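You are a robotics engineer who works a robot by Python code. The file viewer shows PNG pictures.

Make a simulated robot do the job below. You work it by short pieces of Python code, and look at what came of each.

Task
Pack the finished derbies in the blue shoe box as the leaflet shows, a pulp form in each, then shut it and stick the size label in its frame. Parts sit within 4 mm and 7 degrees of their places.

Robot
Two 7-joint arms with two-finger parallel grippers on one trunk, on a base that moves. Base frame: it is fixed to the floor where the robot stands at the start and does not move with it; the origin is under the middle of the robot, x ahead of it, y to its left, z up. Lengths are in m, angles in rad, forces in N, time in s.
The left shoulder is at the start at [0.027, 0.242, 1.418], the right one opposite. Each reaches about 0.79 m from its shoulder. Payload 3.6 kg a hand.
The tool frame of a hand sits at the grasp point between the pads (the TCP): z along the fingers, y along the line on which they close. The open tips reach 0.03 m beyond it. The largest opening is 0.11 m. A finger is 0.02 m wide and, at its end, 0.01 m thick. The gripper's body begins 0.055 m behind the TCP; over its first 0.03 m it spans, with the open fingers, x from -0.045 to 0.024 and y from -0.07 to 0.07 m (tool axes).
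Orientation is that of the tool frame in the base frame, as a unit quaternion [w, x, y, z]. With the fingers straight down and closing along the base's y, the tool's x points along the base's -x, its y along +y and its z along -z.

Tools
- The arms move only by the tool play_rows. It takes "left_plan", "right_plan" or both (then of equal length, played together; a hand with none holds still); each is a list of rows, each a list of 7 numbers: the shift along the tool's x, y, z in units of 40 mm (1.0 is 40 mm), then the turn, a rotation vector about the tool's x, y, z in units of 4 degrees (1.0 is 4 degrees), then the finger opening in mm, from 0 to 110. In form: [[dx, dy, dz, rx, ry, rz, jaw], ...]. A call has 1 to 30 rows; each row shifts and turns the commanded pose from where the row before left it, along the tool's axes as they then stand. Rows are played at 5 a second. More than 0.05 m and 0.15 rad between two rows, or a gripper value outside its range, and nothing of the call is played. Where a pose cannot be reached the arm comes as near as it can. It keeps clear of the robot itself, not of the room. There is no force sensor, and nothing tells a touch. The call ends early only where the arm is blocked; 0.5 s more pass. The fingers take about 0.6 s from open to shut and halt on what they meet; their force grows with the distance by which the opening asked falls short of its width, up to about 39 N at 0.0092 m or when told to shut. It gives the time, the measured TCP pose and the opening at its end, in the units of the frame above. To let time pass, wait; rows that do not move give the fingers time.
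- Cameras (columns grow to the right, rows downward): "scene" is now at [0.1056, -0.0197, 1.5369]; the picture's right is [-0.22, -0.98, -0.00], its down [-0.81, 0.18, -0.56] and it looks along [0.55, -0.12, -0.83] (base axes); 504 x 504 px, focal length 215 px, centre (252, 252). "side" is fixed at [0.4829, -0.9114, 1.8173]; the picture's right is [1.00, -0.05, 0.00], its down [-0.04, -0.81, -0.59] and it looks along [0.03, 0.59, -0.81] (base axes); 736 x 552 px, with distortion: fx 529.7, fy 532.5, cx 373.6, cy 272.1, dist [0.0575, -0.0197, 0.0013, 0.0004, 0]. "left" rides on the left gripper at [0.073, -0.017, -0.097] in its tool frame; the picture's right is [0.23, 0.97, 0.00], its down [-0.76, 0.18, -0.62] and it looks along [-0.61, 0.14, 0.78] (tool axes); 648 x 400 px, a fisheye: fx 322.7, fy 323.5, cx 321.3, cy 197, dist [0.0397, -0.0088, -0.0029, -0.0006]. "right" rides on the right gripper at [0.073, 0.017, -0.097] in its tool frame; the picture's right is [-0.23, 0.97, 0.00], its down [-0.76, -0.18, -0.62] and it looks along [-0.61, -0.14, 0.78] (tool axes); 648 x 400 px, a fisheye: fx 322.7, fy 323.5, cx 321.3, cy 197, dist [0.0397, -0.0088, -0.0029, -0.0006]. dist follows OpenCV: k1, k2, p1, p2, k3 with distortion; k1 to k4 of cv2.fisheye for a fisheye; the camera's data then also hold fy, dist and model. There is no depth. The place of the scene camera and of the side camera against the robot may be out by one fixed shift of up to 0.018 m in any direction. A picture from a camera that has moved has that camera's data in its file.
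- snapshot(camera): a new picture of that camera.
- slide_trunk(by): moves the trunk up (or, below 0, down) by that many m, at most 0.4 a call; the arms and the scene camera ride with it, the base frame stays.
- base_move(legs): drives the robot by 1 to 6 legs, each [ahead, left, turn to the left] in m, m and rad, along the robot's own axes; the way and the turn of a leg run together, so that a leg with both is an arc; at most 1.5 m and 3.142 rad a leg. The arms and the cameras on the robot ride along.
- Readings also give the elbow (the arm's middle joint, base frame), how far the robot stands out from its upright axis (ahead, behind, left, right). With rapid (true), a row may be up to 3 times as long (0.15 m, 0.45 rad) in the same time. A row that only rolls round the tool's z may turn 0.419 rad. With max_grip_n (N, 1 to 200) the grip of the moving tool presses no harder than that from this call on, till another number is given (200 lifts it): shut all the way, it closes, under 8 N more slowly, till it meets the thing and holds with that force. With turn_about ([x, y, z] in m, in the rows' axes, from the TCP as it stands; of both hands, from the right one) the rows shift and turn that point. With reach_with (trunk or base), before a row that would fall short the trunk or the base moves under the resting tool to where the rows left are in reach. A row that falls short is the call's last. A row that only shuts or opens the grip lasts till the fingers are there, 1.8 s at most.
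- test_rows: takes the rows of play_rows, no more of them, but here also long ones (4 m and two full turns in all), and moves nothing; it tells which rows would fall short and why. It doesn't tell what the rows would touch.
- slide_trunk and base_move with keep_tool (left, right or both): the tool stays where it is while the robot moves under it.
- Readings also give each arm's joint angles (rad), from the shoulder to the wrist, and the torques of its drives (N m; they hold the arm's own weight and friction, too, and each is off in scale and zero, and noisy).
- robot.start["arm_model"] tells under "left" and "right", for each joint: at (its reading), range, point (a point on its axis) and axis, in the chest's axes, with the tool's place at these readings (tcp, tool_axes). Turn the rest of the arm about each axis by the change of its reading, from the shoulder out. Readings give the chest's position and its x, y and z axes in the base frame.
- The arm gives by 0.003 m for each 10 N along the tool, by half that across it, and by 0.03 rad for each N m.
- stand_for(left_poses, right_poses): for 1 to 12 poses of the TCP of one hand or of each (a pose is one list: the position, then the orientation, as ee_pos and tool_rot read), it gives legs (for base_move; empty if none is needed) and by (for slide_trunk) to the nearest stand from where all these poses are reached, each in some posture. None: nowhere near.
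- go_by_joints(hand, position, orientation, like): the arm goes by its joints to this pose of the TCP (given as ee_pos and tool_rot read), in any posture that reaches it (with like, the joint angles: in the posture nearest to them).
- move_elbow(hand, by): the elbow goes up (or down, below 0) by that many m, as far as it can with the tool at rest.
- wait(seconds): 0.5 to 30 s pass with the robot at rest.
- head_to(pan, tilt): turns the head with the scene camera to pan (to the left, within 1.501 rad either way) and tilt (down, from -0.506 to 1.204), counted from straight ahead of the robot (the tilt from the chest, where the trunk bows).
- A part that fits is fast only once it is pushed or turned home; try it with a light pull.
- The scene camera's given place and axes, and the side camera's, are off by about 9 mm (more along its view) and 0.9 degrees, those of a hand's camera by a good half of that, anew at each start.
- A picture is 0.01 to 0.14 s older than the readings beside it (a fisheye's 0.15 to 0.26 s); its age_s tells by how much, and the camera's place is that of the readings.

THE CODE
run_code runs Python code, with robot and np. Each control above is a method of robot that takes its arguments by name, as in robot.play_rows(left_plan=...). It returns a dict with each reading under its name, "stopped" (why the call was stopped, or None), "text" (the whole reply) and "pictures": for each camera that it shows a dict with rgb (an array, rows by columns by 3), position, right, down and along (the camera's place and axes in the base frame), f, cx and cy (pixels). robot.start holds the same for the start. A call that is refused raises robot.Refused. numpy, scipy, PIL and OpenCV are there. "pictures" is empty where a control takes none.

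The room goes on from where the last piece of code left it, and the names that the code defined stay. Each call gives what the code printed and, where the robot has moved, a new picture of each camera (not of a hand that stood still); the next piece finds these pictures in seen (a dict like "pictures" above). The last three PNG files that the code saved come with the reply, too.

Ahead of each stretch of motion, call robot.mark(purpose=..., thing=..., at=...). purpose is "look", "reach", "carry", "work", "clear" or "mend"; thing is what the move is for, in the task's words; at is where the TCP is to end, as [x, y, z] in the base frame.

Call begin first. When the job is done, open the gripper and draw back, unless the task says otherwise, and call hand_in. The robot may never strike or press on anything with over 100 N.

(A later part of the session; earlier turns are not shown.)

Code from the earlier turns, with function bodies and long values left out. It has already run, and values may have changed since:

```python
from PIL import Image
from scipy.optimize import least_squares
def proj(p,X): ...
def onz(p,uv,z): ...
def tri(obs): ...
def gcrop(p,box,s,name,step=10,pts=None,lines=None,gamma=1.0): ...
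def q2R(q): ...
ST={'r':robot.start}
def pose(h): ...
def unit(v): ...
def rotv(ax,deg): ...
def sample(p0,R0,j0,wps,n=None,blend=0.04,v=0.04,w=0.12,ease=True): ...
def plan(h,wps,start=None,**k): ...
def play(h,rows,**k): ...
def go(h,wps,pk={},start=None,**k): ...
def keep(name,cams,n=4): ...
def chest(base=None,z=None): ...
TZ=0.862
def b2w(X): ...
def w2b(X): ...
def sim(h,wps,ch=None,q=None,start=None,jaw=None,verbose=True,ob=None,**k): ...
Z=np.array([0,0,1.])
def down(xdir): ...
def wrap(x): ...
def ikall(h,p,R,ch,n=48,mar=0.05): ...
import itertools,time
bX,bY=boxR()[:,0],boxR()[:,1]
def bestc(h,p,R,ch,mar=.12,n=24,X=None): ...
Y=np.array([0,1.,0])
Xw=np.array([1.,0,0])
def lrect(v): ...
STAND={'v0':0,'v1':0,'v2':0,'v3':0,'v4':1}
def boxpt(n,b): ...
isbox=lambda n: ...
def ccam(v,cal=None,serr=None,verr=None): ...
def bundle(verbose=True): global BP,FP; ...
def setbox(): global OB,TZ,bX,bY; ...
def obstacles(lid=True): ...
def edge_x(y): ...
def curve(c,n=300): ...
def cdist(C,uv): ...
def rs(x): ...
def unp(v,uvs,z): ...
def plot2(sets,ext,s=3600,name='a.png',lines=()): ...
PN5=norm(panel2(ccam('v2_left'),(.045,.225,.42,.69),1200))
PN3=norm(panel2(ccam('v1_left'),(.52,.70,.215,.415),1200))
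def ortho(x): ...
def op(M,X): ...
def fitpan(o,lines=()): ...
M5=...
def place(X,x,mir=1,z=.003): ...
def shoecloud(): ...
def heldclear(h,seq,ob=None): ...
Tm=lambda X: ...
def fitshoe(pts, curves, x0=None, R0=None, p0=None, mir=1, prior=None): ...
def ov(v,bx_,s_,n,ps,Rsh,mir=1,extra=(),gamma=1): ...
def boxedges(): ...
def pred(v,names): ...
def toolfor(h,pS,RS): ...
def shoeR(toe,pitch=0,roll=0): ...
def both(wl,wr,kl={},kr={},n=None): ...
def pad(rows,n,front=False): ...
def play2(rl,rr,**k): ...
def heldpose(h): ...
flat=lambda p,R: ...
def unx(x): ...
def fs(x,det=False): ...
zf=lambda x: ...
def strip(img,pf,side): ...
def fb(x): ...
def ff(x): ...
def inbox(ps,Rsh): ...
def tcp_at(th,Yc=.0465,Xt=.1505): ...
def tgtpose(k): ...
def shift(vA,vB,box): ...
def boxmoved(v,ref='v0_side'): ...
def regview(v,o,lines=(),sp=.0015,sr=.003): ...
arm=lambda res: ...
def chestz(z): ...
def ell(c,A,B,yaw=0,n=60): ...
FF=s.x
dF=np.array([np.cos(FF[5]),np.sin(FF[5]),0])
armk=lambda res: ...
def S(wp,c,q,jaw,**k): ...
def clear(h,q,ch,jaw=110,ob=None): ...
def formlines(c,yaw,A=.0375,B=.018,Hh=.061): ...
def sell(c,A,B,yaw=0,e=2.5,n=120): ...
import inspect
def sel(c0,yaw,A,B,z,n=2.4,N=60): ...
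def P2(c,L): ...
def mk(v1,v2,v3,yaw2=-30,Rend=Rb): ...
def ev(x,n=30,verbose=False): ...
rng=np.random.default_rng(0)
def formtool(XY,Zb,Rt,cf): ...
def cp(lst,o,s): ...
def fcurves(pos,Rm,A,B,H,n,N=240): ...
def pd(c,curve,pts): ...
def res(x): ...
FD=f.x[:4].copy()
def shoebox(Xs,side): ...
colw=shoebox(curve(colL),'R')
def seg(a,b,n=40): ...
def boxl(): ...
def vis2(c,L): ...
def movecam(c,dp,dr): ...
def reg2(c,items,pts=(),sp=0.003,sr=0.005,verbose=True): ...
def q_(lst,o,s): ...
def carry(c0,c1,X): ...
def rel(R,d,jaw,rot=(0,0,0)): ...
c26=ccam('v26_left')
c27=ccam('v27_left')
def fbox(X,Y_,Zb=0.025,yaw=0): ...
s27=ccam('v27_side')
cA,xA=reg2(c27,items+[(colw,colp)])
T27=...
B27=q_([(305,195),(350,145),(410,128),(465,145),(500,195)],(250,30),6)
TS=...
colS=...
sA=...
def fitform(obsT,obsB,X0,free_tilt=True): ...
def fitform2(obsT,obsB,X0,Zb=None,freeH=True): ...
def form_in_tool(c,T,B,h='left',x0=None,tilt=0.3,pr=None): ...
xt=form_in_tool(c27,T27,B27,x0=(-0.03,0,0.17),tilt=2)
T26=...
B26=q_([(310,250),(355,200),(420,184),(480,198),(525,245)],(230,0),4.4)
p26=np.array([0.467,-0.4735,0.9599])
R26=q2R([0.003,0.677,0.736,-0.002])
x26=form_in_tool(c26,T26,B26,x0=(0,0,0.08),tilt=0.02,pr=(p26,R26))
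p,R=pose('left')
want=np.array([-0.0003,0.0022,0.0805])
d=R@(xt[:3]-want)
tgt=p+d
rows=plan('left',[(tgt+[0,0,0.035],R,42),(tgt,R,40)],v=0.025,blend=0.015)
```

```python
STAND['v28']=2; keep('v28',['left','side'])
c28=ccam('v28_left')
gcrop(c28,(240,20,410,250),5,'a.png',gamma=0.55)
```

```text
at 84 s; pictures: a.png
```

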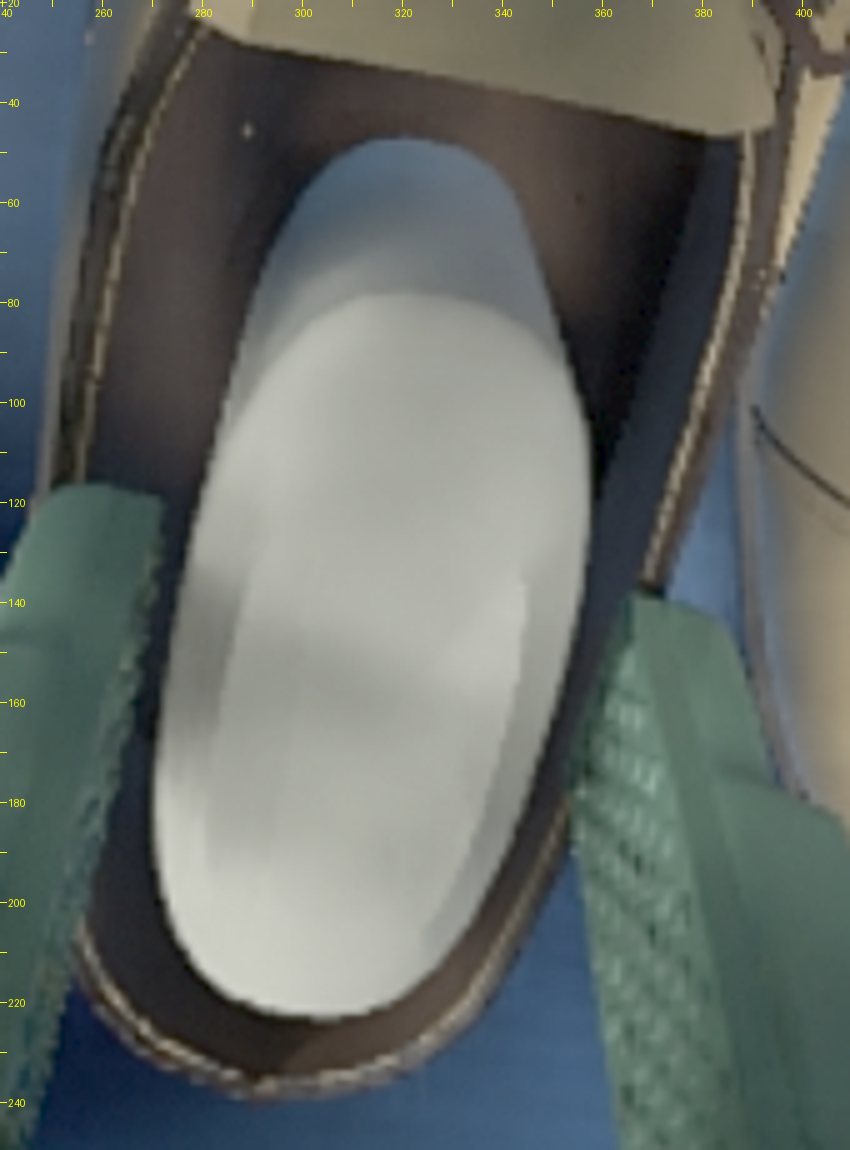

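```python
T28=q_([(400,290),(480,305),(550,355),(588,440),(590,560),(562,700),(515,840),(460,945),(400,1000),(325,1018),(250,1006),(190,965),(158,890),(153,790),(175,630),(215,475),(270,365),(335,305)],(240,20),5)
B28=q_([(285,220),(335,160),(405,136),(470,150),(510,185)],(240,20),5)
x28=form_in_tool(c28,T28,B28,x0=(0,0,0.08),tilt=2)
colp=q_([(130,135),(95,260),(72,420),(80,965),(140,1040),(220,1085),(300,1092),(400,1072),(480,1005),(540,890),(665,560),(715,400),(757,200)],(240,20),5)
c28b=movecam(c28,xA[:3],xA[3:]*0.5)
c28r,_=reg2(c28b,[(colw,colp)],sp=0.002,sr=0.003)
fitform2([(c28r,T28,1)],[(c28r,B28,1)],(0.09,-0.0477,0.025))
fitform2([(c28r,T28,1),(cA,T27,1)],[(c28r,B28,1),(cA,B27,1)],(0.09,-0.0477,0.025))
fitform2([(c28r,T28,1),(cA,T27,1),(sA,TS,1.5)],[(c28r,B28,1),(cA,B27,1)],(0.09,-0.0477,0.025));
```

```text
in tool [-0.0034 -0.0004  0.0833  1.5073 -0.5899  0.0645] 0.5650270127294267
dp(box) [ 0.0032  0.0003 -0.0003] dr [ 0.52 -0.05 -0.36] res [-2.8 -0.9 -1.2  0.6  0.5  1.2  0.7  2.   1.5 -0.9 -1.5 -1.  -4.6]
[ 0.0934 -0.0464  0.0266 -0.777   0.0377  0.0171  0.0595] 0.44649623824618234
[ 0.0936 -0.0463  0.0244 -0.4254  0.0381  0.0174  0.0604] 1.278197607929455
[ 0.0898 -0.0468  0.0332 -0.4006  0.0364  0.0166  0.058 ] 1.334729289374687
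at 84 s; pictures: none, as the robot has not moved
```

```python
def onZ(c,px,Zb): return np.array([w2b(np.asarray(onz(c,u,TZ+Zb)).ravel()) for u in px])
gcrop(s27,(325,335,365,395),18,'a.png',gamma=0.8,step=5)
for Zt in (0.084,0.087,0.090,0.093):
    toe=onZ(sA,TS[[0,1,11]],Zt)[:,0].min(); toe0=onZ(s27,TS[[0,1,11]],Zt)[:,0].min()
    heel=onZ(c28r,T28[8:11],Zt)[:,0].max(); heel27=onZ(cA,T27[7:10],Zt)[:,0].max()
    print(Zt,np.round([toe,toe0,heel,heel27,(toe+heel)/2,(heel-toe)/2],4), np.round([onZ(c28r,T28[[0,1,17]],Zt)[:,0].min(),onZ(cA,T27[[0,1,15]],Zt)[:,0].min(),onZ(sA,TS[5:8],Zt)[:,0].max()],4))
print(onZ(sA,colS[4:7],0.084), onZ(c28r,q_([(300,1083)],(240,20),5),0.084), onZ(cA,q_([(300,900)],(250,30),6),0.084))
```

```text
0.084 [0.0472 0.0486 0.1326 0.1306 0.0899 0.0427] [0.0562 0.0538 0.1227]
0.087 [0.0489 0.0502 0.1299 0.1285 0.0894 0.0405] [0.0553 0.0529 0.124 ]
0.09 [0.0505 0.0519 0.1271 0.1265 0.0888 0.0383] [0.0544 0.052  0.1254]
0.093 [0.0522 0.0535 0.1243 0.1244 0.0882 0.0361] [0.0535 0.051  0.1268]
[[ 0.1392 -0.0588  0.084 ]
 [ 0.1413 -0.0486  0.084 ]
 [ 0.1379 -0.0377  0.084 ]] [[ 0.1426 -0.0444  0.084 ]] [[ 0.1428 -0.0459  0.084 ]]
at 84 s; pictures: a.png
```

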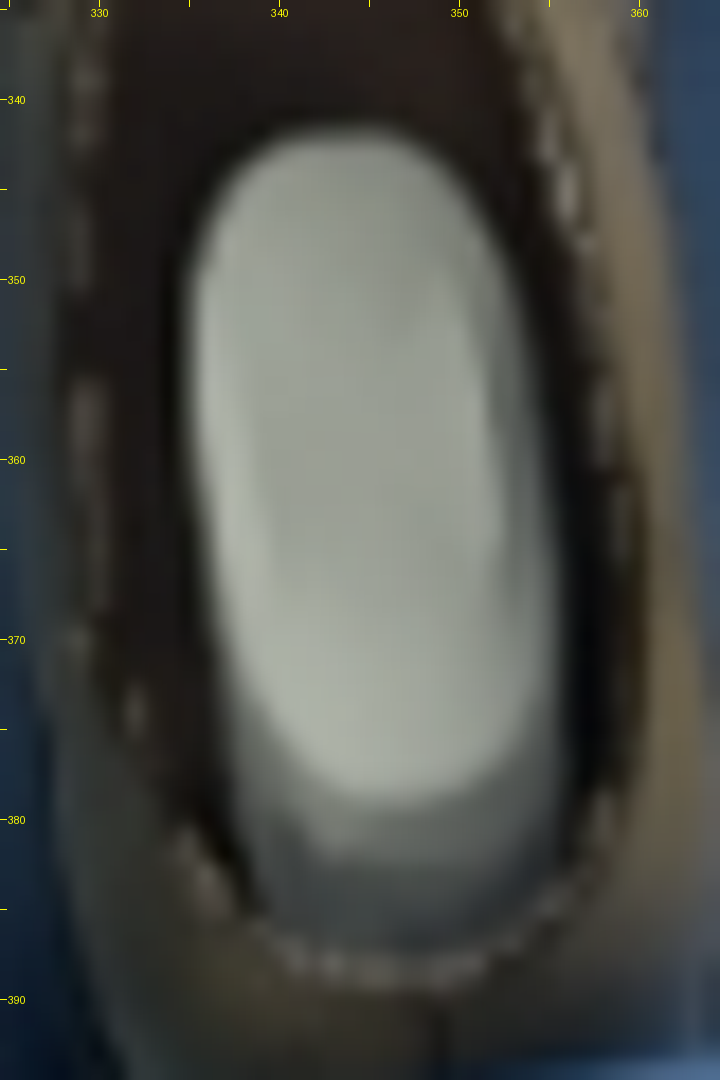

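```python
p,R=pose('left')
robot.mark(purpose='mend',thing='pulp form',at=[float(v) for v in p+0.0075*bX+[0,0,-0.002]])
rows=[rel(R,0.0028*bX-0.0005*bY+[0,0,-0.002],40),rel(R,[0,0,0],0),rel(R,0.001*bX+[0,0,0.002],0),rel(R,0.0037*bX-0.0008*bY,0),rel(R,[0,0,-0.0022],0)]
r=play('left',rows)
```

```text
t 86.1 stopped: None base [0.153, -0.2067, -0.431] chest [0.1614, -0.2096, 1.3741]
left [0.4651, -0.476, 0.9621] [0.003, 0.677, 0.736, 0.0] open 0.0298 elbow [0.4594, -0.1866, 1.1983] q [0.963, -0.229, -1.401, 0.993, 1.426, -1.775, 0.693] tq [12.62, -4.08, 3.69, 2.33, 0.08, -0.06, 0.02]
at 86 s; pictures: scene, left, side
```

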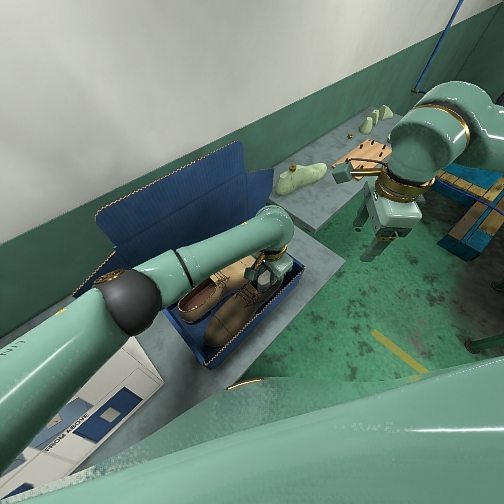

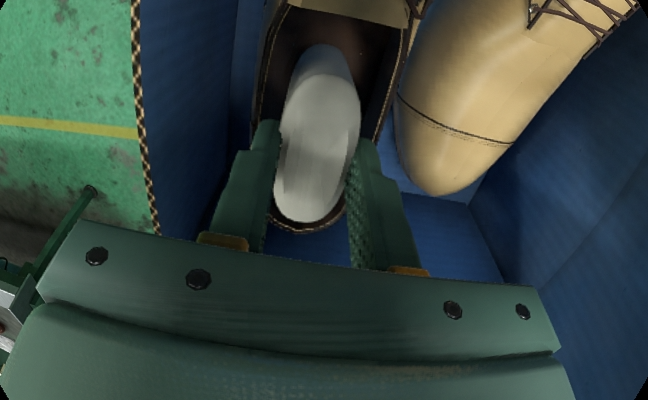

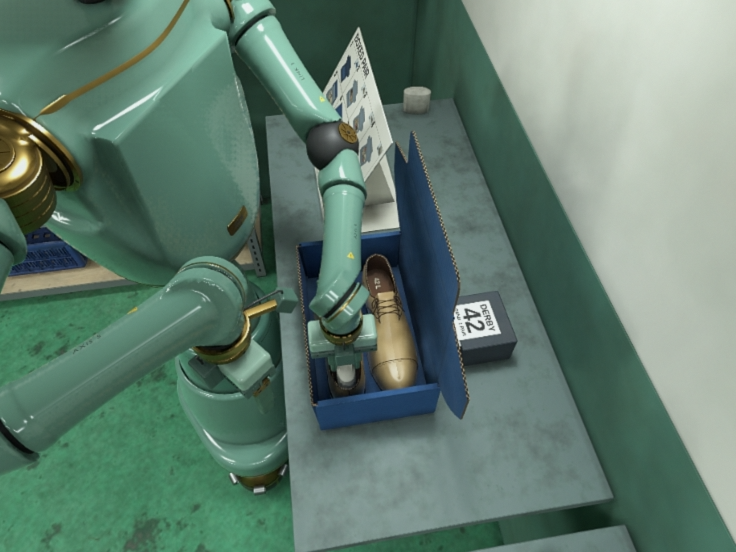

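```python
STAND['v29']=2; keep('v29',['left','side'])
c29=ccam('v29_left'); s29=ccam('v29_side')
gcrop(c29,(240,20,410,250),5,'a.png',gamma=0.55)
gcrop(s29,(325,345,365,395),18,'b.png',gamma=0.8,step=5)
gcrop(ccam('v28_side'),(325,345,365,395),18,'c.png',gamma=0.8,step=5)
```

```text
at 86 s; pictures: a.png, b.png, c.png
```

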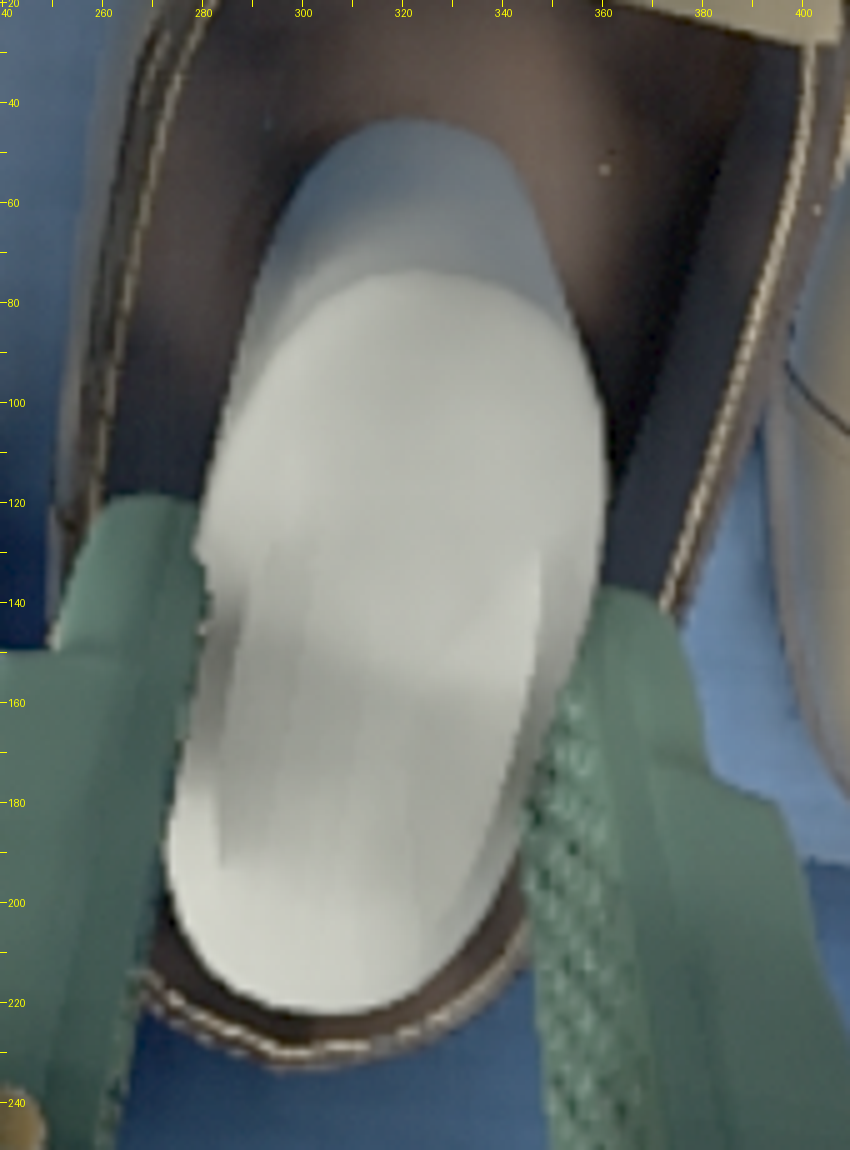

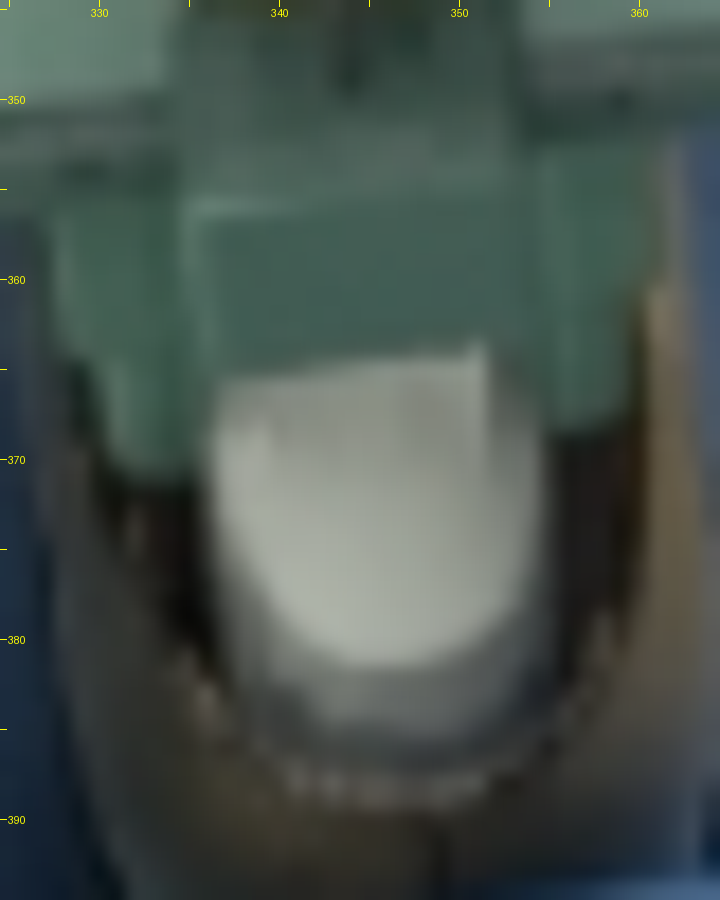

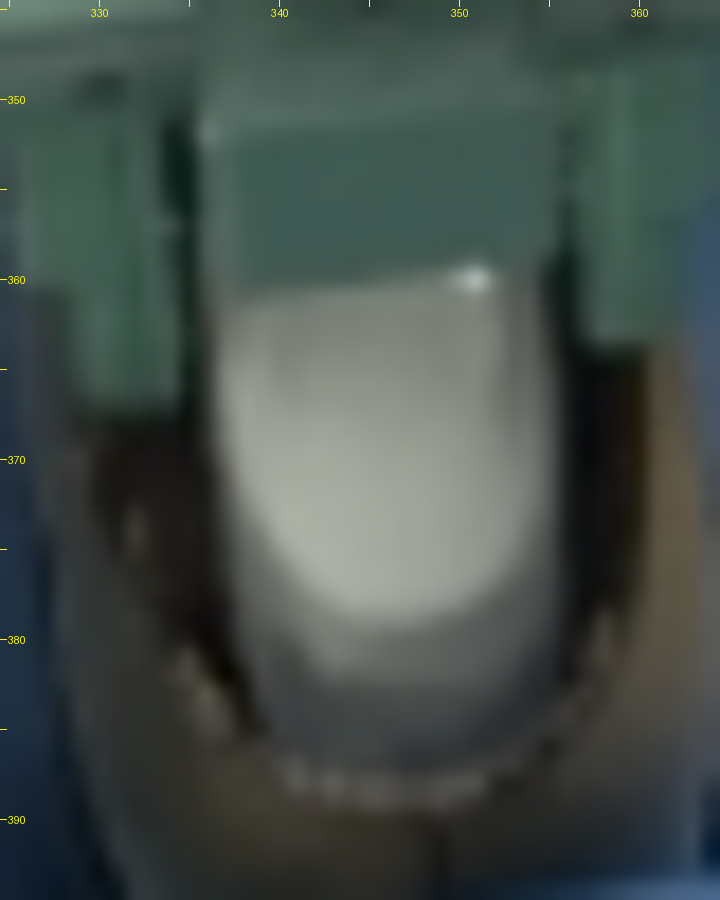

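```python
p,R=pose('left'); qL=np.array(ST['r']['left_joint angles']); ch=chest()
RF=down(-dF); pF=np.array([FF[0],FF[1],TZ+0.063-0.014+0.03])
def mkF(x):
    return [(p+[0,0,0.05],R,39),(x[0:3],R,45),(x[3:6],rotv(Z,x[9])@RF,55),(x[6:9],rotv(Z,x[10])@RF,60),(pF+[x[11],x[12],0.16],RF,60),(pF+[0,0,0.05],RF,58)]
def evF(x,n=30,verbose=False):
    wp=mkF(x)
    q,e,m,W=sim('left',wp,ch=ch,q=qL,jaw=55,blend=0.06,n=n,verbose=verbose)
    cl=min(v[0] for k,v in W.items() if not(k.startswith('fing-sh') or k=='fing-box'))
    seq=sample(p,R,0,wp,n=n,blend=0.06)
    ln=sum(np.linalg.norm(seq[i+1][0]-seq[i][0]) for i in range(len(seq)-1))
    if verbose: print(cl,m,ln)
    return min(cl,0.035)+0.2*min(m,0.12)-5*e-0.02*ln
x=np.array([0.438,-0.339,1.07, 0.44,-0.20,1.21, 0.60,0.10,1.23, -70,-20,-0.02,-0.03])
print(evF(x,verbose=True))
best=evF(x); t0=time.time(); sig=np.r_[[0.015]*9,8,8,0.01,0.01]
while time.time()-t0<45:
    xx=x+sig*rng.normal(size=13)*(rng.random(13)<0.4)
    s=evF(xx)
    if s>best: best=s; x=xx
print(best,np.round(x,3)); evF(x,verbose=True)
o=sim('left',mkF(x)+[(pF,RF,45)],ch=ch,q=qL,jaw=55,blend=0.06,n=40)
```

```text
30 rows err 0.0112 lim 0.00 dq 0.23 q [ 1.13  1.42 -1.96  0.83  2.47 -1.08 -0.17] elbow [0.462 0.254 1.33 ] [('fing-box', 0.022, 0), ('fing-shoeR', 0.026, 0), ('fore-lid', 0.026, 4), ('upper-lid', 0.032, 3), ('cam-leaf', 0.051, 27)]
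0.025999571527460477 0.0 1.0844570999809204
-0.05186932305879147
0.03600866867005001 [   0.372   -0.346    1.077    0.506   -0.165    1.237    0.605    0.04
    1.245 -105.542   30.854   -0.035   -0.022]
30 rows err 0.0001 lim 0.15 dq 0.35 q [ 1.31  1.4  -2.21  0.83  2.56 -1.05 -0.21] elbow [0.467 0.25  1.335] [('fing-box', 0.024, 0), ('upper-lid', 0.035, 2), ('fing-shoeR', 0.035, 0), ('fore-lid', 0.036, 4), ('fing-lid', 0.045, 8)]
0.034823102414786075 0.14858791246146508 1.1170379407837283
40 rows err 0.0001 lim 0.00 dq 0.31 q [ 1.    1.22 -2.14  0.56  2.86 -1.02 -0.4 ] elbow [0.487 0.221 1.287] [('fing-box', 0.023, 0), ('fing-shoeR', 0.029, 0), ('upper-lid', 0.034, 3), ('fore-lid', 0.037, 5), ('cam-leaf', 0.046, 36)]
at 86 s; pictures: none, as the robot has not moved
```

```python
print([np.round(j['range'],2) for j in robot.start['arm_model']['left']['joints']] if 'joints' in robot.start['arm_model']['left'] else robot.start['arm_model']['left'])
for z in (1.374,1.33):
  for Rg in (down(-dF),down(dF)):
    sols=ikall('left',pF,Rg,chestz(z),mar=0.05)
    print(z,np.round(Rg[:,0],2),len(sols))
    for s in sols[:60:6]: print('   ',np.round(s if not isinstance(s,tuple) else s[0],2))
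```

```text
{'at': [1.34617, 0.06754, -1.44077, 1.727, 2.07851, -2.12703, 2.36021], 'range': [[-1.15192, 2.96706], [-0.40143, 2.56563], [-2.56563, 2.56563], [0.03491, 2.51327], [-2.86234, 2.86234], [-2.86234, 2.86234], [-3.00197, 3.00197]], 'point': [[0.0195, 0.174, 0.0002], [0.0195, 0.2421, 0.0002], [0.1105, 0.2484, -0.0206], [0.3257, 0.2343, -0.0658], [0.3488, 0.1407, -0.0583], [0.3374, -0.0528, -0.0299], [0.3384, -0.0528, -0.0849]], 'axis': [[0.0, -1.0, 0.0003], [0.2224, 0.0002, 0.975], [-0.9727, -0.0674, 0.2219], [-0.212, -0.1295, -0.9687], [0.0584, 0.9877, -0.1449], [-0.6197, 0.6146, 0.4881], [-0.0194, 0.0002, 0.9998]], 'slides': [False, False, False, False, False, False, False], 'tcp': [0.341, -0.0528, -0.2199], 'tool_axes': [[-0.9998, -0.0005, -0.0194], [-0.0005, 1.0, -0.0003], [0.0194, -0.0002, -0.9998]]}
1.374 [-0.99  0.11  0.  ] 68
    [ 0.88  0.73  1.89  0.57 -0.69 -1.48 -0.71]
    [ 0.75  0.71  1.61  0.57 -0.29 -1.59 -0.59]
    [ 0.61  0.72  1.32  0.57  0.1  -1.68 -0.46]
    [ 0.48  0.76  1.03  0.57  0.48 -1.71 -0.34]
    [ 0.33  0.86  0.63  0.57  0.94 -1.67 -0.2 ]
    [ 0.23  1.02  0.08  0.57  1.47 -1.51 -0.13]
    [ 0.25  1.12 -0.32  0.57  1.78 -1.37 -0.13]
    [ 0.4   1.21 -0.84  0.57  2.11 -1.23 -0.18]
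    [ 0.69  1.25 -1.49  0.57  2.47 -1.11 -0.28]
    [ 1.    1.23 -2.16  0.57 -0.8   1.01  2.19]
1.374 [ 0.99 -0.11  0.  ] 57
    [ 0.88  0.73  1.89  0.57 -0.69 -1.48  2.43]
    [ 0.75  0.71  1.61  0.57 -0.29 -1.59  2.55]
    [ 0.61  0.72  1.32  0.57  0.1  -1.68  2.68]
    [ 0.48  0.76  1.03  0.57  0.48 -1.71  2.81]
    [ 0.33  0.86  0.63  0.57  0.94 -1.67  2.94]
    [ 0.28  1.15 -0.48  0.57 -2.    1.33 -0.89]
    [ 0.58  1.25 -1.26  0.57 -1.42  1.15 -0.86]
    [ 0.91  1.24 -1.95  0.57 -0.96  1.04 -0.92]
    [ 1.09  0.82  2.38  0.57  1.06  1.25 -1.51]
    [ 0.97  0.76  2.09  0.57  1.39  1.39 -1.56]
1.33 [-0.99  0.11  0.  ] 72
    [ 1.02  0.66  1.82  0.82 -0.65 -1.62 -0.78]
    [ 0.83  0.64  1.57  0.82 -0.23 -1.8  -0.61]
    [ 0.64  0.66  1.32  0.82  0.19 -1.93 -0.41]
    [ 0.46  0.71  1.07  0.82  0.58 -1.99 -0.23]
    [ 0.3   0.8   0.83  0.82  0.93 -1.96 -0.08]
    [ 0.07  1.    0.4   0.82  1.43 -1.75  0.04]
    [-0.01  1.15  0.1   0.82  1.69 -1.57  0.04]
    [ 0.03  1.3  -0.3   0.82  1.96 -1.37 -0.  ]
    [ 0.49  1.41 -1.11  0.82  2.27 -1.17 -0.1 ]
    [ 1.39  1.39 -2.36  0.82  2.65 -1.01 -0.27]
1.33 [ 0.99 -0.11  0.  ] 54
    [ 1.02  0.66  1.82  0.82 -0.65 -1.62  2.36]
    [ 0.83  0.64  1.57  0.82 -0.23 -1.8   2.53]
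    [ 0.64  0.66  1.32  0.82  0.19 -1.93  2.73]
    [ 0.46  0.71  1.07  0.82  0.58 -1.99  2.91]
    [ 0.03  1.05  0.31  0.82 -2.66  1.7  -0.98]
    [ 0.11  1.34 -0.5   0.82 -1.81  1.3  -0.76]
    [ 1.39  1.39 -2.36  0.82  2.65 -1.01  2.87]
    [ 1.36  0.8   2.32  0.82 -1.51 -1.22  2.19]
    [ 1.2   0.71  2.07  0.82 -1.07 -1.42  2.24]
at 86 s; pictures: none, as the robot has not moved
```

```python
def evF(x,n=34,verbose=False):
    wp=mkF(x)+[(pF,RF,45)]
    q,e,m,W=sim('left',wp,ch=ch,q=qL,jaw=55,blend=0.06,n=n,verbose=verbose)
    cl=min(v[0] for k,v in W.items() if not(k.startswith('fing-sh') or k=='fing-box'))
    seq=sample(p,R,0,wp,n=n,blend=0.06)
    ln=sum(np.linalg.norm(seq[i+1][0]-seq[i][0]) for i in range(len(seq)-1))
    if verbose: print(cl,m,ln)
    return min(cl,0.03)+0.1*min(m,0.15)-5*e-0.02*ln+0.01*min(0,1.9-abs(q[2]))
x=np.array([0.40,-0.346,1.077,0.48,-0.165,1.22,0.605,0.08,1.22,-70,-20,-0.035,-0.022])
best=evF(x); t0=time.time()
while time.time()-t0<50:
    xx=x+sig*rng.normal(size=13)*(rng.random(13)<0.4)
    xx[9]=np.clip(xx[9],-78,-30); xx[10]=np.clip(xx[10],max(xx[9],-50),0)
    s=evF(xx)
    if s>best: best=s; x=xx
print(best,np.round(x,3)); evF(x,verbose=True)
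```

```text
0.0225173164210658 [  0.421  -0.356   1.045   0.504  -0.17    1.207   0.654   0.027   1.221
 -68.133   0.      0.     -0.106]
34 rows err 0.0001 lim 0.16 dq 0.23 q [ 0.8   1.25 -1.71  0.57  2.59 -1.08 -0.31] elbow [0.477 0.227 1.28 ] [('fing-box', 0.022, 0), ('fing-shoeR', 0.026, 0), ('upper-lid', 0.03, 4), ('body-lid', 0.031, 10), ('fore-lid', 0.033, 5)]
0.030088859972331725 0.15787525043651218 1.1088102058814613
at 86 s; pictures: none, as the robot has not moved
```

```python
robot.mark(purpose='clear',thing='pulp form',at=[float(v) for v in p+[0,0,0.04]])
r=play('left',[rel(R,[0,0,0],39),rel(R,[0,0,0.01],39)])
p,R=pose('left')
wp=[(p+[0,0,0.04],R,39)]+mkF(x)[1:]
sim('left',wp,jaw=55,blend=0.06)
robot.mark(purpose='reach',thing='pulp form',at=[float(v) for v in pF])
r=go('left',wp,blend=0.06,v=0.043)
```

```text
t 87.6 stopped: None base [0.153, -0.2067, -0.431] chest [0.1616, -0.2095, 1.374]
left [0.4665, -0.4739, 0.9719] [0.005, 0.677, 0.736, -0.001] open 0.0397 elbow [0.4615, -0.1849, 1.1983] q [0.972, -0.213, -1.396, 1.033, 1.445, -1.806, 0.723] tq [14.35, -4.86, 5.04, 3.53, -0.06, 0.1, -0.03]
32 rows err 0.0001 lim 0.16 dq 0.23 q [ 0.95  1.43 -1.71  0.83  2.4  -1.11 -0.14] elbow [0.458 0.256 1.326] [('fing-box', 0.025, 0), ('upper-lid', 0.029, 3), ('body-lid', 0.03, 10), ('fore-lid', 0.033, 5), ('fing-shoeR', 0.034, 0)]
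t 94.9 stopped: None base [0.153, -0.2067, -0.431] chest [0.1629, -0.21, 1.3721]
left [0.6765, 0.3595, 0.9801] [-0.001, 0.053, 0.999, 0.001] open 0.058 elbow [0.4521, 0.2597, 1.3247] q [0.929, 1.447, -1.674, 0.859, 2.382, -1.119, -0.122] tq [6.76, 10.71, 4.24, -3.36, -0.04, -0.08, 0.01]
at 95 s; pictures: scene, left, side
```

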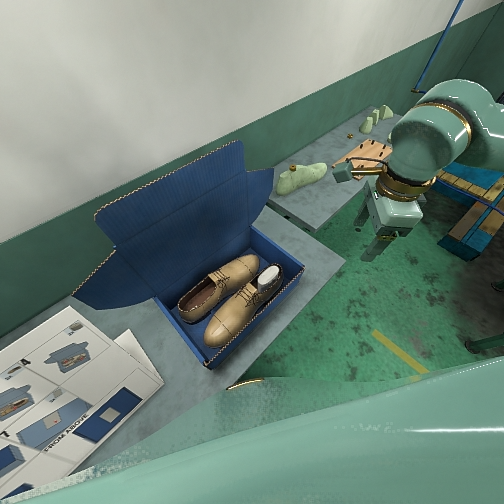

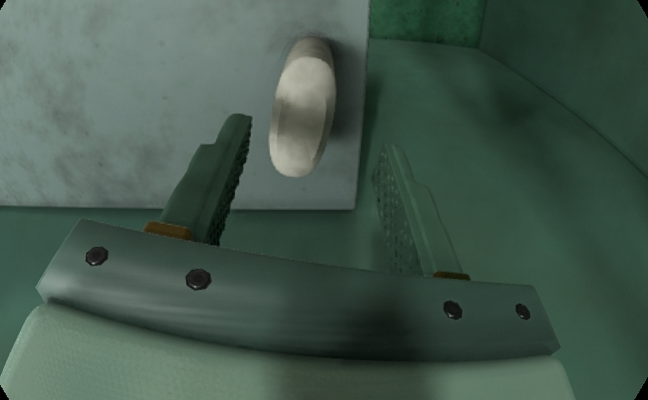

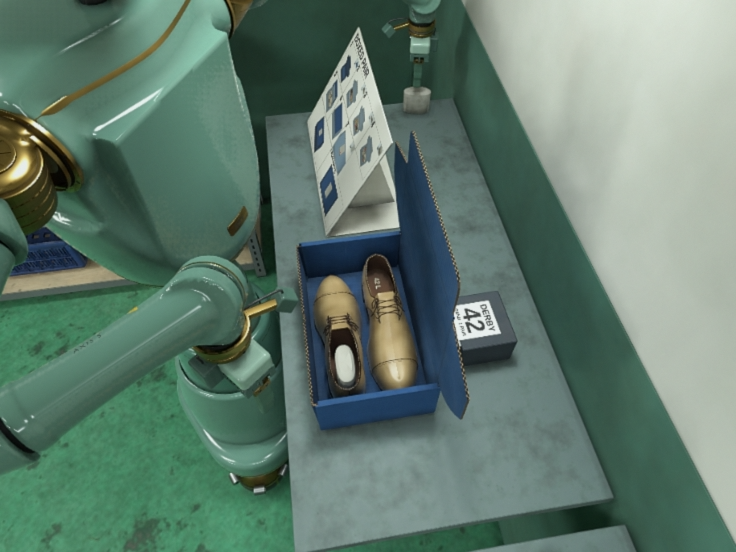

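```python
STAND['v30']=2; keep('v30',['left','side','scene'])
c30=ccam('v30_left'); s30=ccam('v30_side')
gcrop(c30,(250,25,360,190),7,'a.png',gamma=0.8)
t,b=fbox(0.0947,-0.0477,Zb=0.028)
gcrop(s30,(315,325,380,410),10,'b.png',gamma=0.7,lines=vis2(s30,[colw,t]))
gcrop(s30,(390,40,450,125),10,'c.png',gamma=0.7)
```

```text
at 95 s; pictures: a.png, b.png, c.png
```

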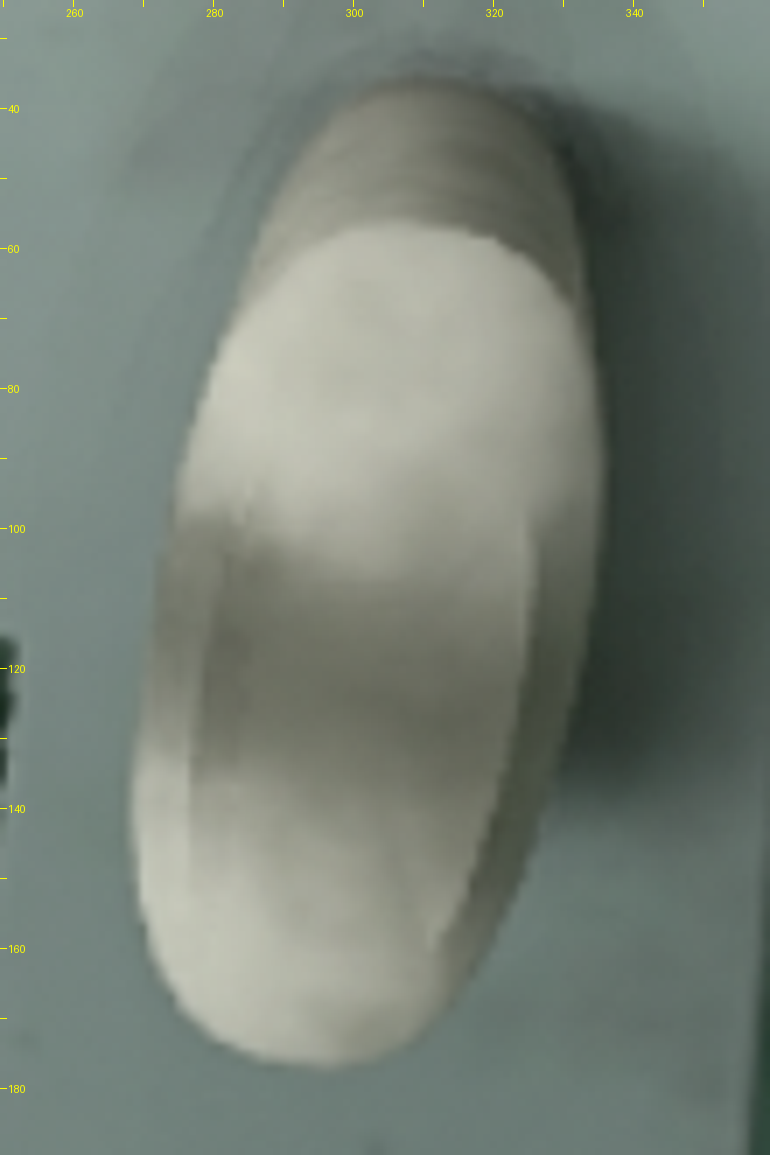

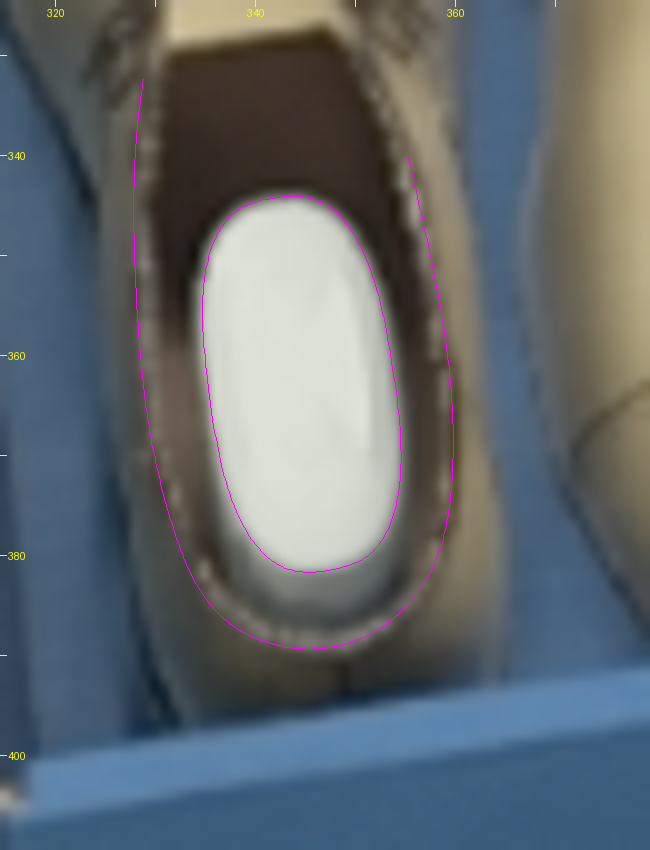

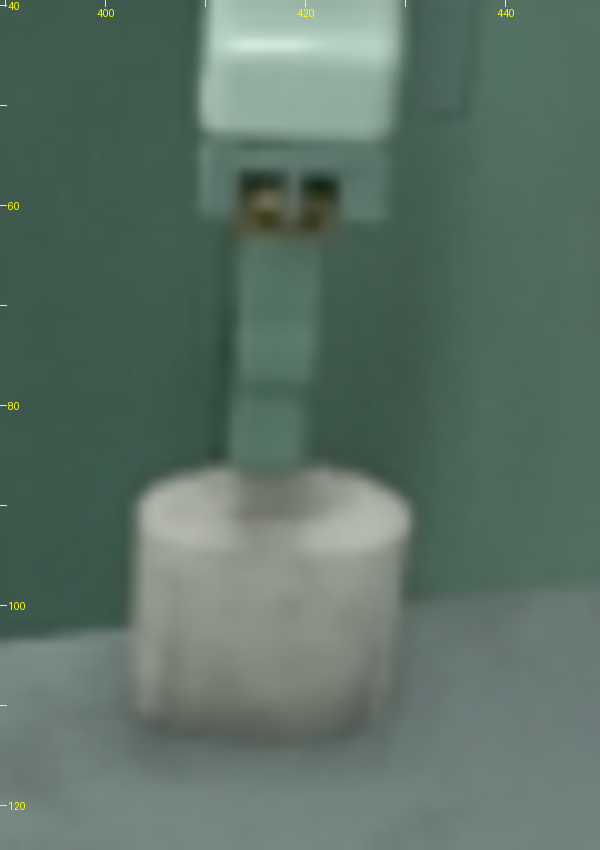

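```python
T30=q_([(400,220),(480,233),(550,280),(595,370),(607,470),(595,610),(565,740),(520,890),(465,990),(400,1050),(325,1069),(245,1055),(180,1005),(143,920),(132,800),(160,570),(205,390),(255,295),(320,240)],(250,25),7)
B30=q_([(280,190),(340,112),(420,78),(500,95),(555,145)],(250,25),7)
x30=form_in_tool(c30,T30,B30,x0=(0,0,0.125),tilt=2)
p,R=pose('left'); print(p+R@x30[:3], TZ)
# side camera: finger centre against form centre, along x
print(proj(s30,p+R@[0,0,0.03]), proj(s30,p+R@x30[:3]+[0,0,0.062]))
```

```text
in tool [-0.0042 -0.0065  0.1293  1.9132 -0.2982  0.0841] 0.3548906143995469
[0.6797 0.3528 0.8507] 0.851325384751507
[[416.7201  78.5834]] [[417.1683  92.0294]]
at 95 s; pictures: none, as the robot has not moved
```

```python
p,R=pose('left')
d=R@(x30[:3]-np.array([-0.0006,0.001,0.081])); tgt=p+d; print(tgt)
robot.mark(purpose='reach',thing='pulp form',at=[float(v) for v in tgt])
rows=[list(v) for v in plan('left',[(tgt+[0,0,0.022],R,50),(tgt,R,44)],v=0.02,blend=0.012)]
r=play('left',rows+[[0,0,0,0,0,0,0]])
```

```text
[0.6792 0.3517 0.9317]
t 97.0 stopped: None base [0.153, -0.2067, -0.431] chest [0.1613, -0.2099, 1.3757]
left [0.6794, 0.3509, 0.9325] [-0.002, 0.053, 0.999, 0.001] open 0.0302 elbow [0.4722, 0.2325, 1.2858] q [0.817, 1.269, -1.71, 0.635, 2.532, -1.049, -0.258] tq [6.8, 11.24, 3.18, -3.63, 0.09, 0.03, -0.07]
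at 97 s; pictures: scene, left, side
```

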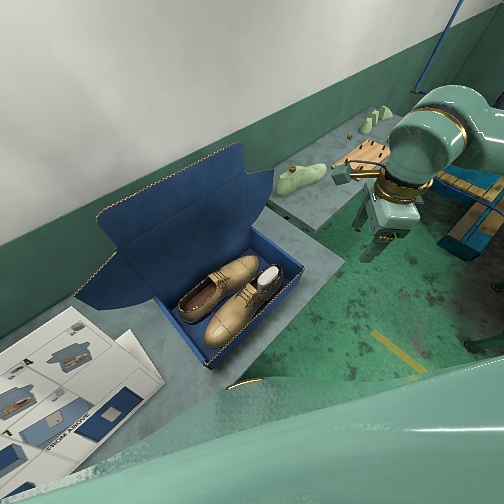

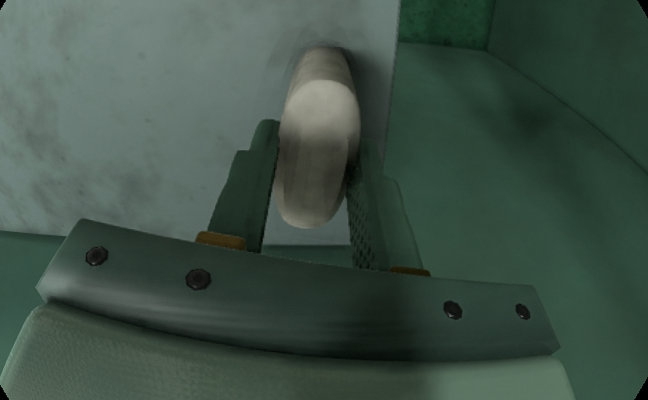

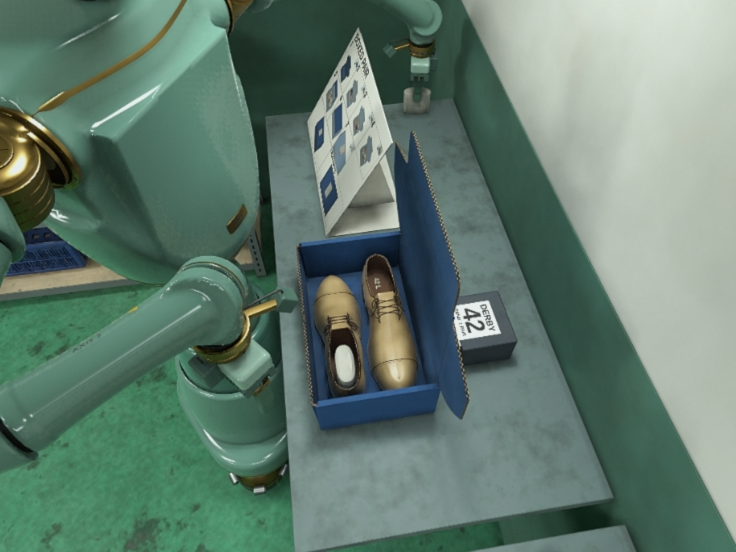

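```python
STAND['v31']=2; keep('v31',['left','side'])
def T3(o):
    X,e=tri([(ccam(v),u) for v,u in o.items()]); print(np.round(X,4),'box',np.round(w2b(X),4),e); return X
LB={}
LB['farR']=T3({'v21_left':(108.7,104),'v5_right':(27.5,75.7),'v2_side':(500.5,333.5),'v22_left':(42.8,176.3)})
LB['farL']=T3({'v21_left':(174.3,94),'v2_side':(488,300),'v22_left':(129.4,174.2)})
LB['freeR']=T3({'v5_right':(95.7,174.3),'v8_right':(40.7,128)})
LB['freeL']=T3({'v5_right':(52.5,190),'v8_right':(14,144.7)})
LB['blkFR']=T3({'v5_right':(27,38),'v21_left':(103,127),'v2_side':(516.5,340.5),'v22_left':(42.5,203.5)})
gcrop(ccam('v5_right'),(0,20,200,260),4.5,'a.png',gamma=0.8)
gcrop(ccam('v8_right'),(0,40,120,200),6,'b.png',gamma=0.8)
gcrop(ccam('v23_left'),(0,0,200,260),4,'c.png',gamma=0.7)
```

```text
[ 0.7657 -0.4187  0.9243] box [0.0723 0.258  0.073 ] [[1.0, -0.7], [0.6, -0.8], [0.6, -0.6], [-2.2, -0.8]]
[ 0.755  -0.3429  0.924 ] box [-0.0042  0.2559  0.0727] [[0.8, -0.7], [0.5, -0.1], [-1.4, -0.4]]
[ 0.6524 -0.4346  0.9242] box [0.0753 0.1435 0.0729] [[1.2, -1.8], [-0.9, 1.3]]
[ 0.6426 -0.361   0.9258] box [0.0011 0.1422 0.0745] [[1.2, -1.5], [-1.0, 1.1]]
[ 0.7943 -0.4344  0.9218] box [0.0911 0.2845 0.0704] [[0.5, 0.4], [1.5, -0.2], [0.9, -0.3], [-2.2, -1.1]]
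at 97 s; pictures: a.png, b.png, c.png
```

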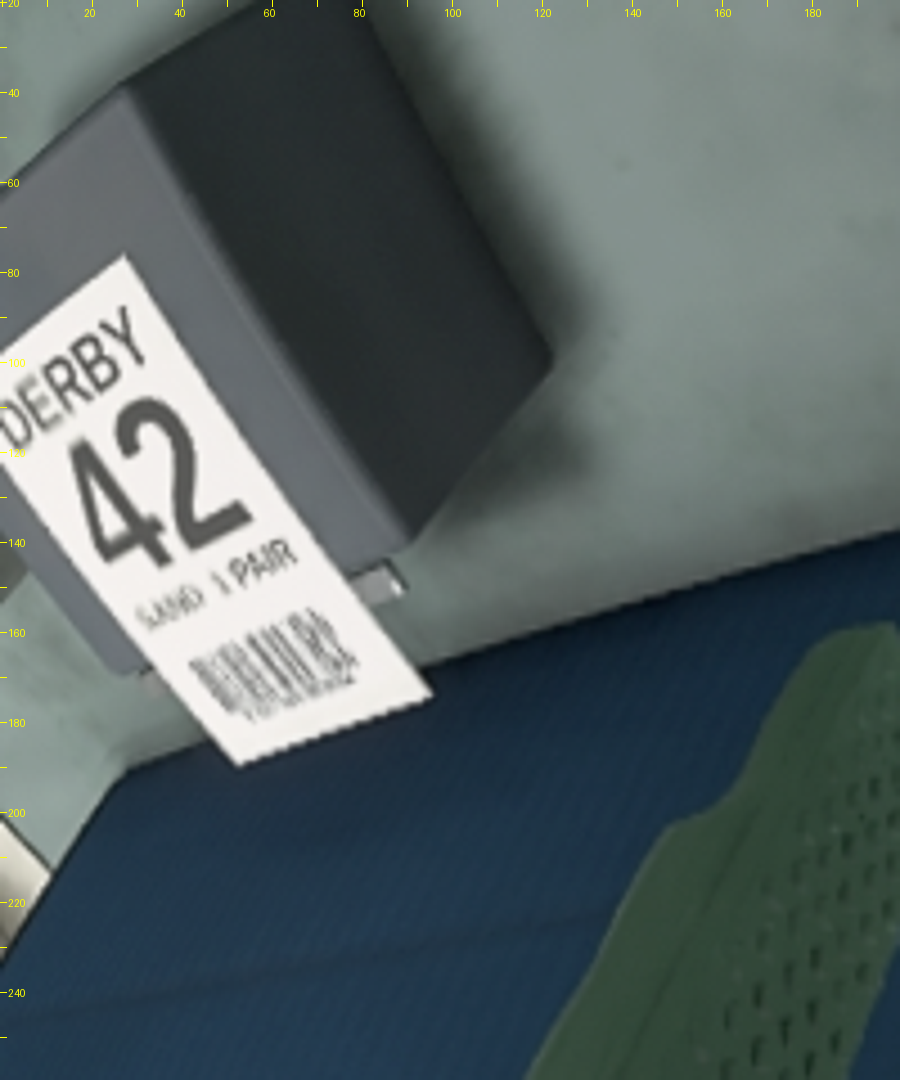

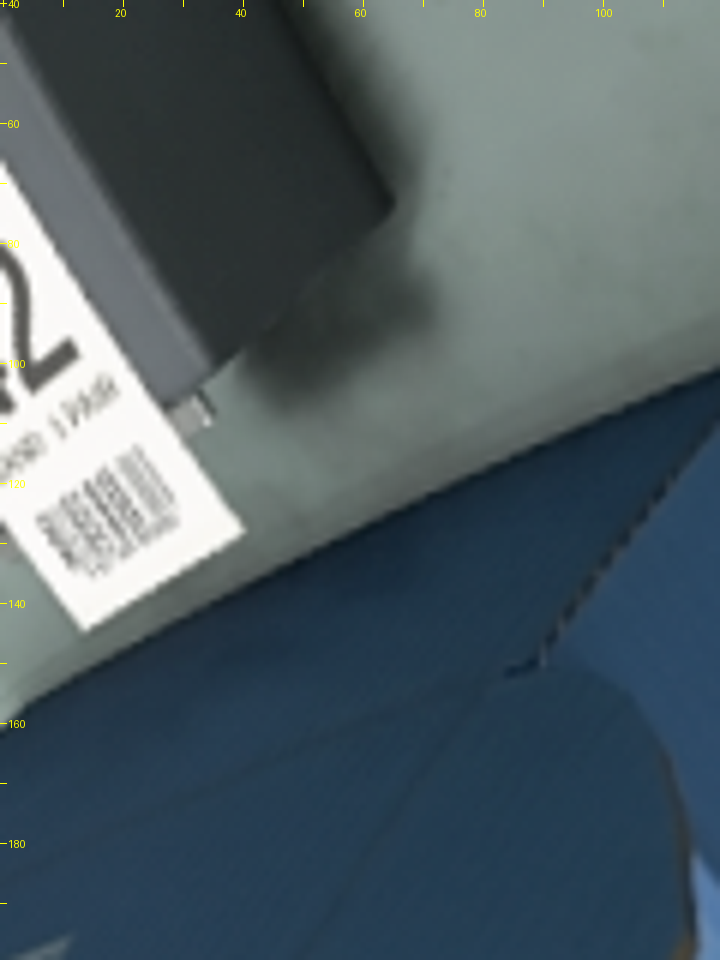

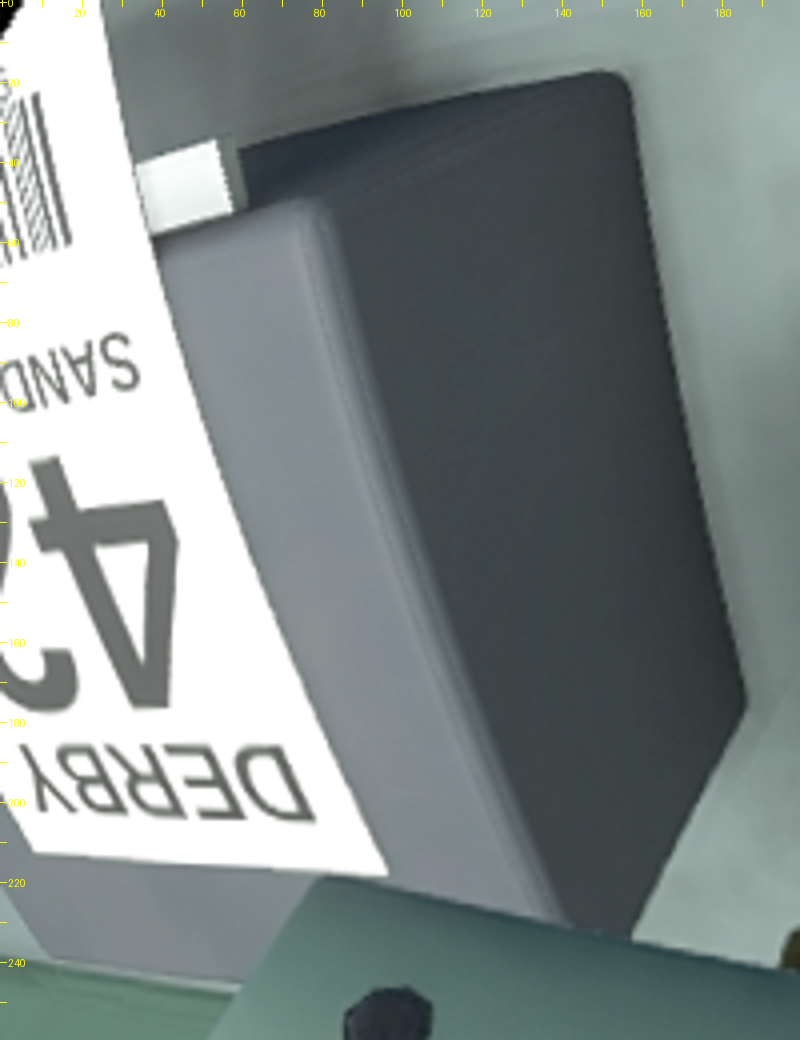

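```python
BR_=np.c_[bX,bY,Z]
def bw(v): return BR_@np.array(v,float)
def fr(z,x):
    z=unit(np.array(z,float)); x=np.array(x,float); x=unit(x-z*(x@z)); return np.c_[x,np.cross(z,x),z]
def rot_about(P,R_,c,ax,deg):
    M=rotv(ax,deg); return c+M@(P-c), M@R_
LY=0.1052; LX=0.166; CZ=0.32
def sideflap(s,deg,tilt=0,r=0.082,zt=0.258,flip=1):
    # s=+1 right, -1 left ; tip point in the flap at radius r, height zt
    zd=bw([-s*np.sin(np.radians(tilt)),0,-np.cos(np.radians(tilt))]); R_=fr(zd,flip*s*bX)
    P=b2w(np.array([s*(LX+r),LY,zt]))-0.03*zd
    return rot_about(P,R_,b2w(np.array([s*LX,LY,0.2])),Z,-s*deg)
def tuck(s,deg,tilt=35,X=0.09,r=0.05,flip=1):
    zd=bw([-s*np.sin(np.radians(tilt)),0,-np.cos(np.radians(tilt))]); R_=fr(zd,flip*s*bX)
    P=b2w(np.array([s*X,LY,CZ+r]))-0.03*zd
    return rot_about(P,R_,b2w(np.array([0,LY,CZ])),bX,deg)
print(w2b(sideflap(1,90)[0]),w2b(sideflap(-1,90)[0]),w2b(tuck(1,90)[0]), BR_.T@tuck(1,90)[1])
def formB(flip,tilt=4):
    R_=rotv(bX,tilt)@down(flip*bX)
    return b2w(np.array([-0.0947,0.0478,0.027]))-R_@np.array([0,0,0.081]),R_
print(w2b(formB(1)[0]))
def labpick(yaw=8):
    zd=rotv(Z,yaw)@(-bX); return b2w(np.array([0.056,0.157,0.073]))-0.03*zd, fr(zd,bY)
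print(w2b(labpick()[0]), BR_.T@labpick()[1][:,2])
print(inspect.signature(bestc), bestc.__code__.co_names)
r0=bestc('left',*formB(1),chest((0.12,-0.40,0.113),1.42)); print(r0)
```

```text
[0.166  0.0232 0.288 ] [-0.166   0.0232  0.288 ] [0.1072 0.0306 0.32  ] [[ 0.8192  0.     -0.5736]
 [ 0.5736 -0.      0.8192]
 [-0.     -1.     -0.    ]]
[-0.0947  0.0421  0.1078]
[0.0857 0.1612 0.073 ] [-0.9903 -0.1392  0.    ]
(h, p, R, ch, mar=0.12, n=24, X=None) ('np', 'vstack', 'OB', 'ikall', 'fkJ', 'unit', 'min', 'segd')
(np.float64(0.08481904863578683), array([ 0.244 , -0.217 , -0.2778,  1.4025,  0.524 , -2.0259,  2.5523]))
at 97 s; pictures: none, as the robot has not moved
```

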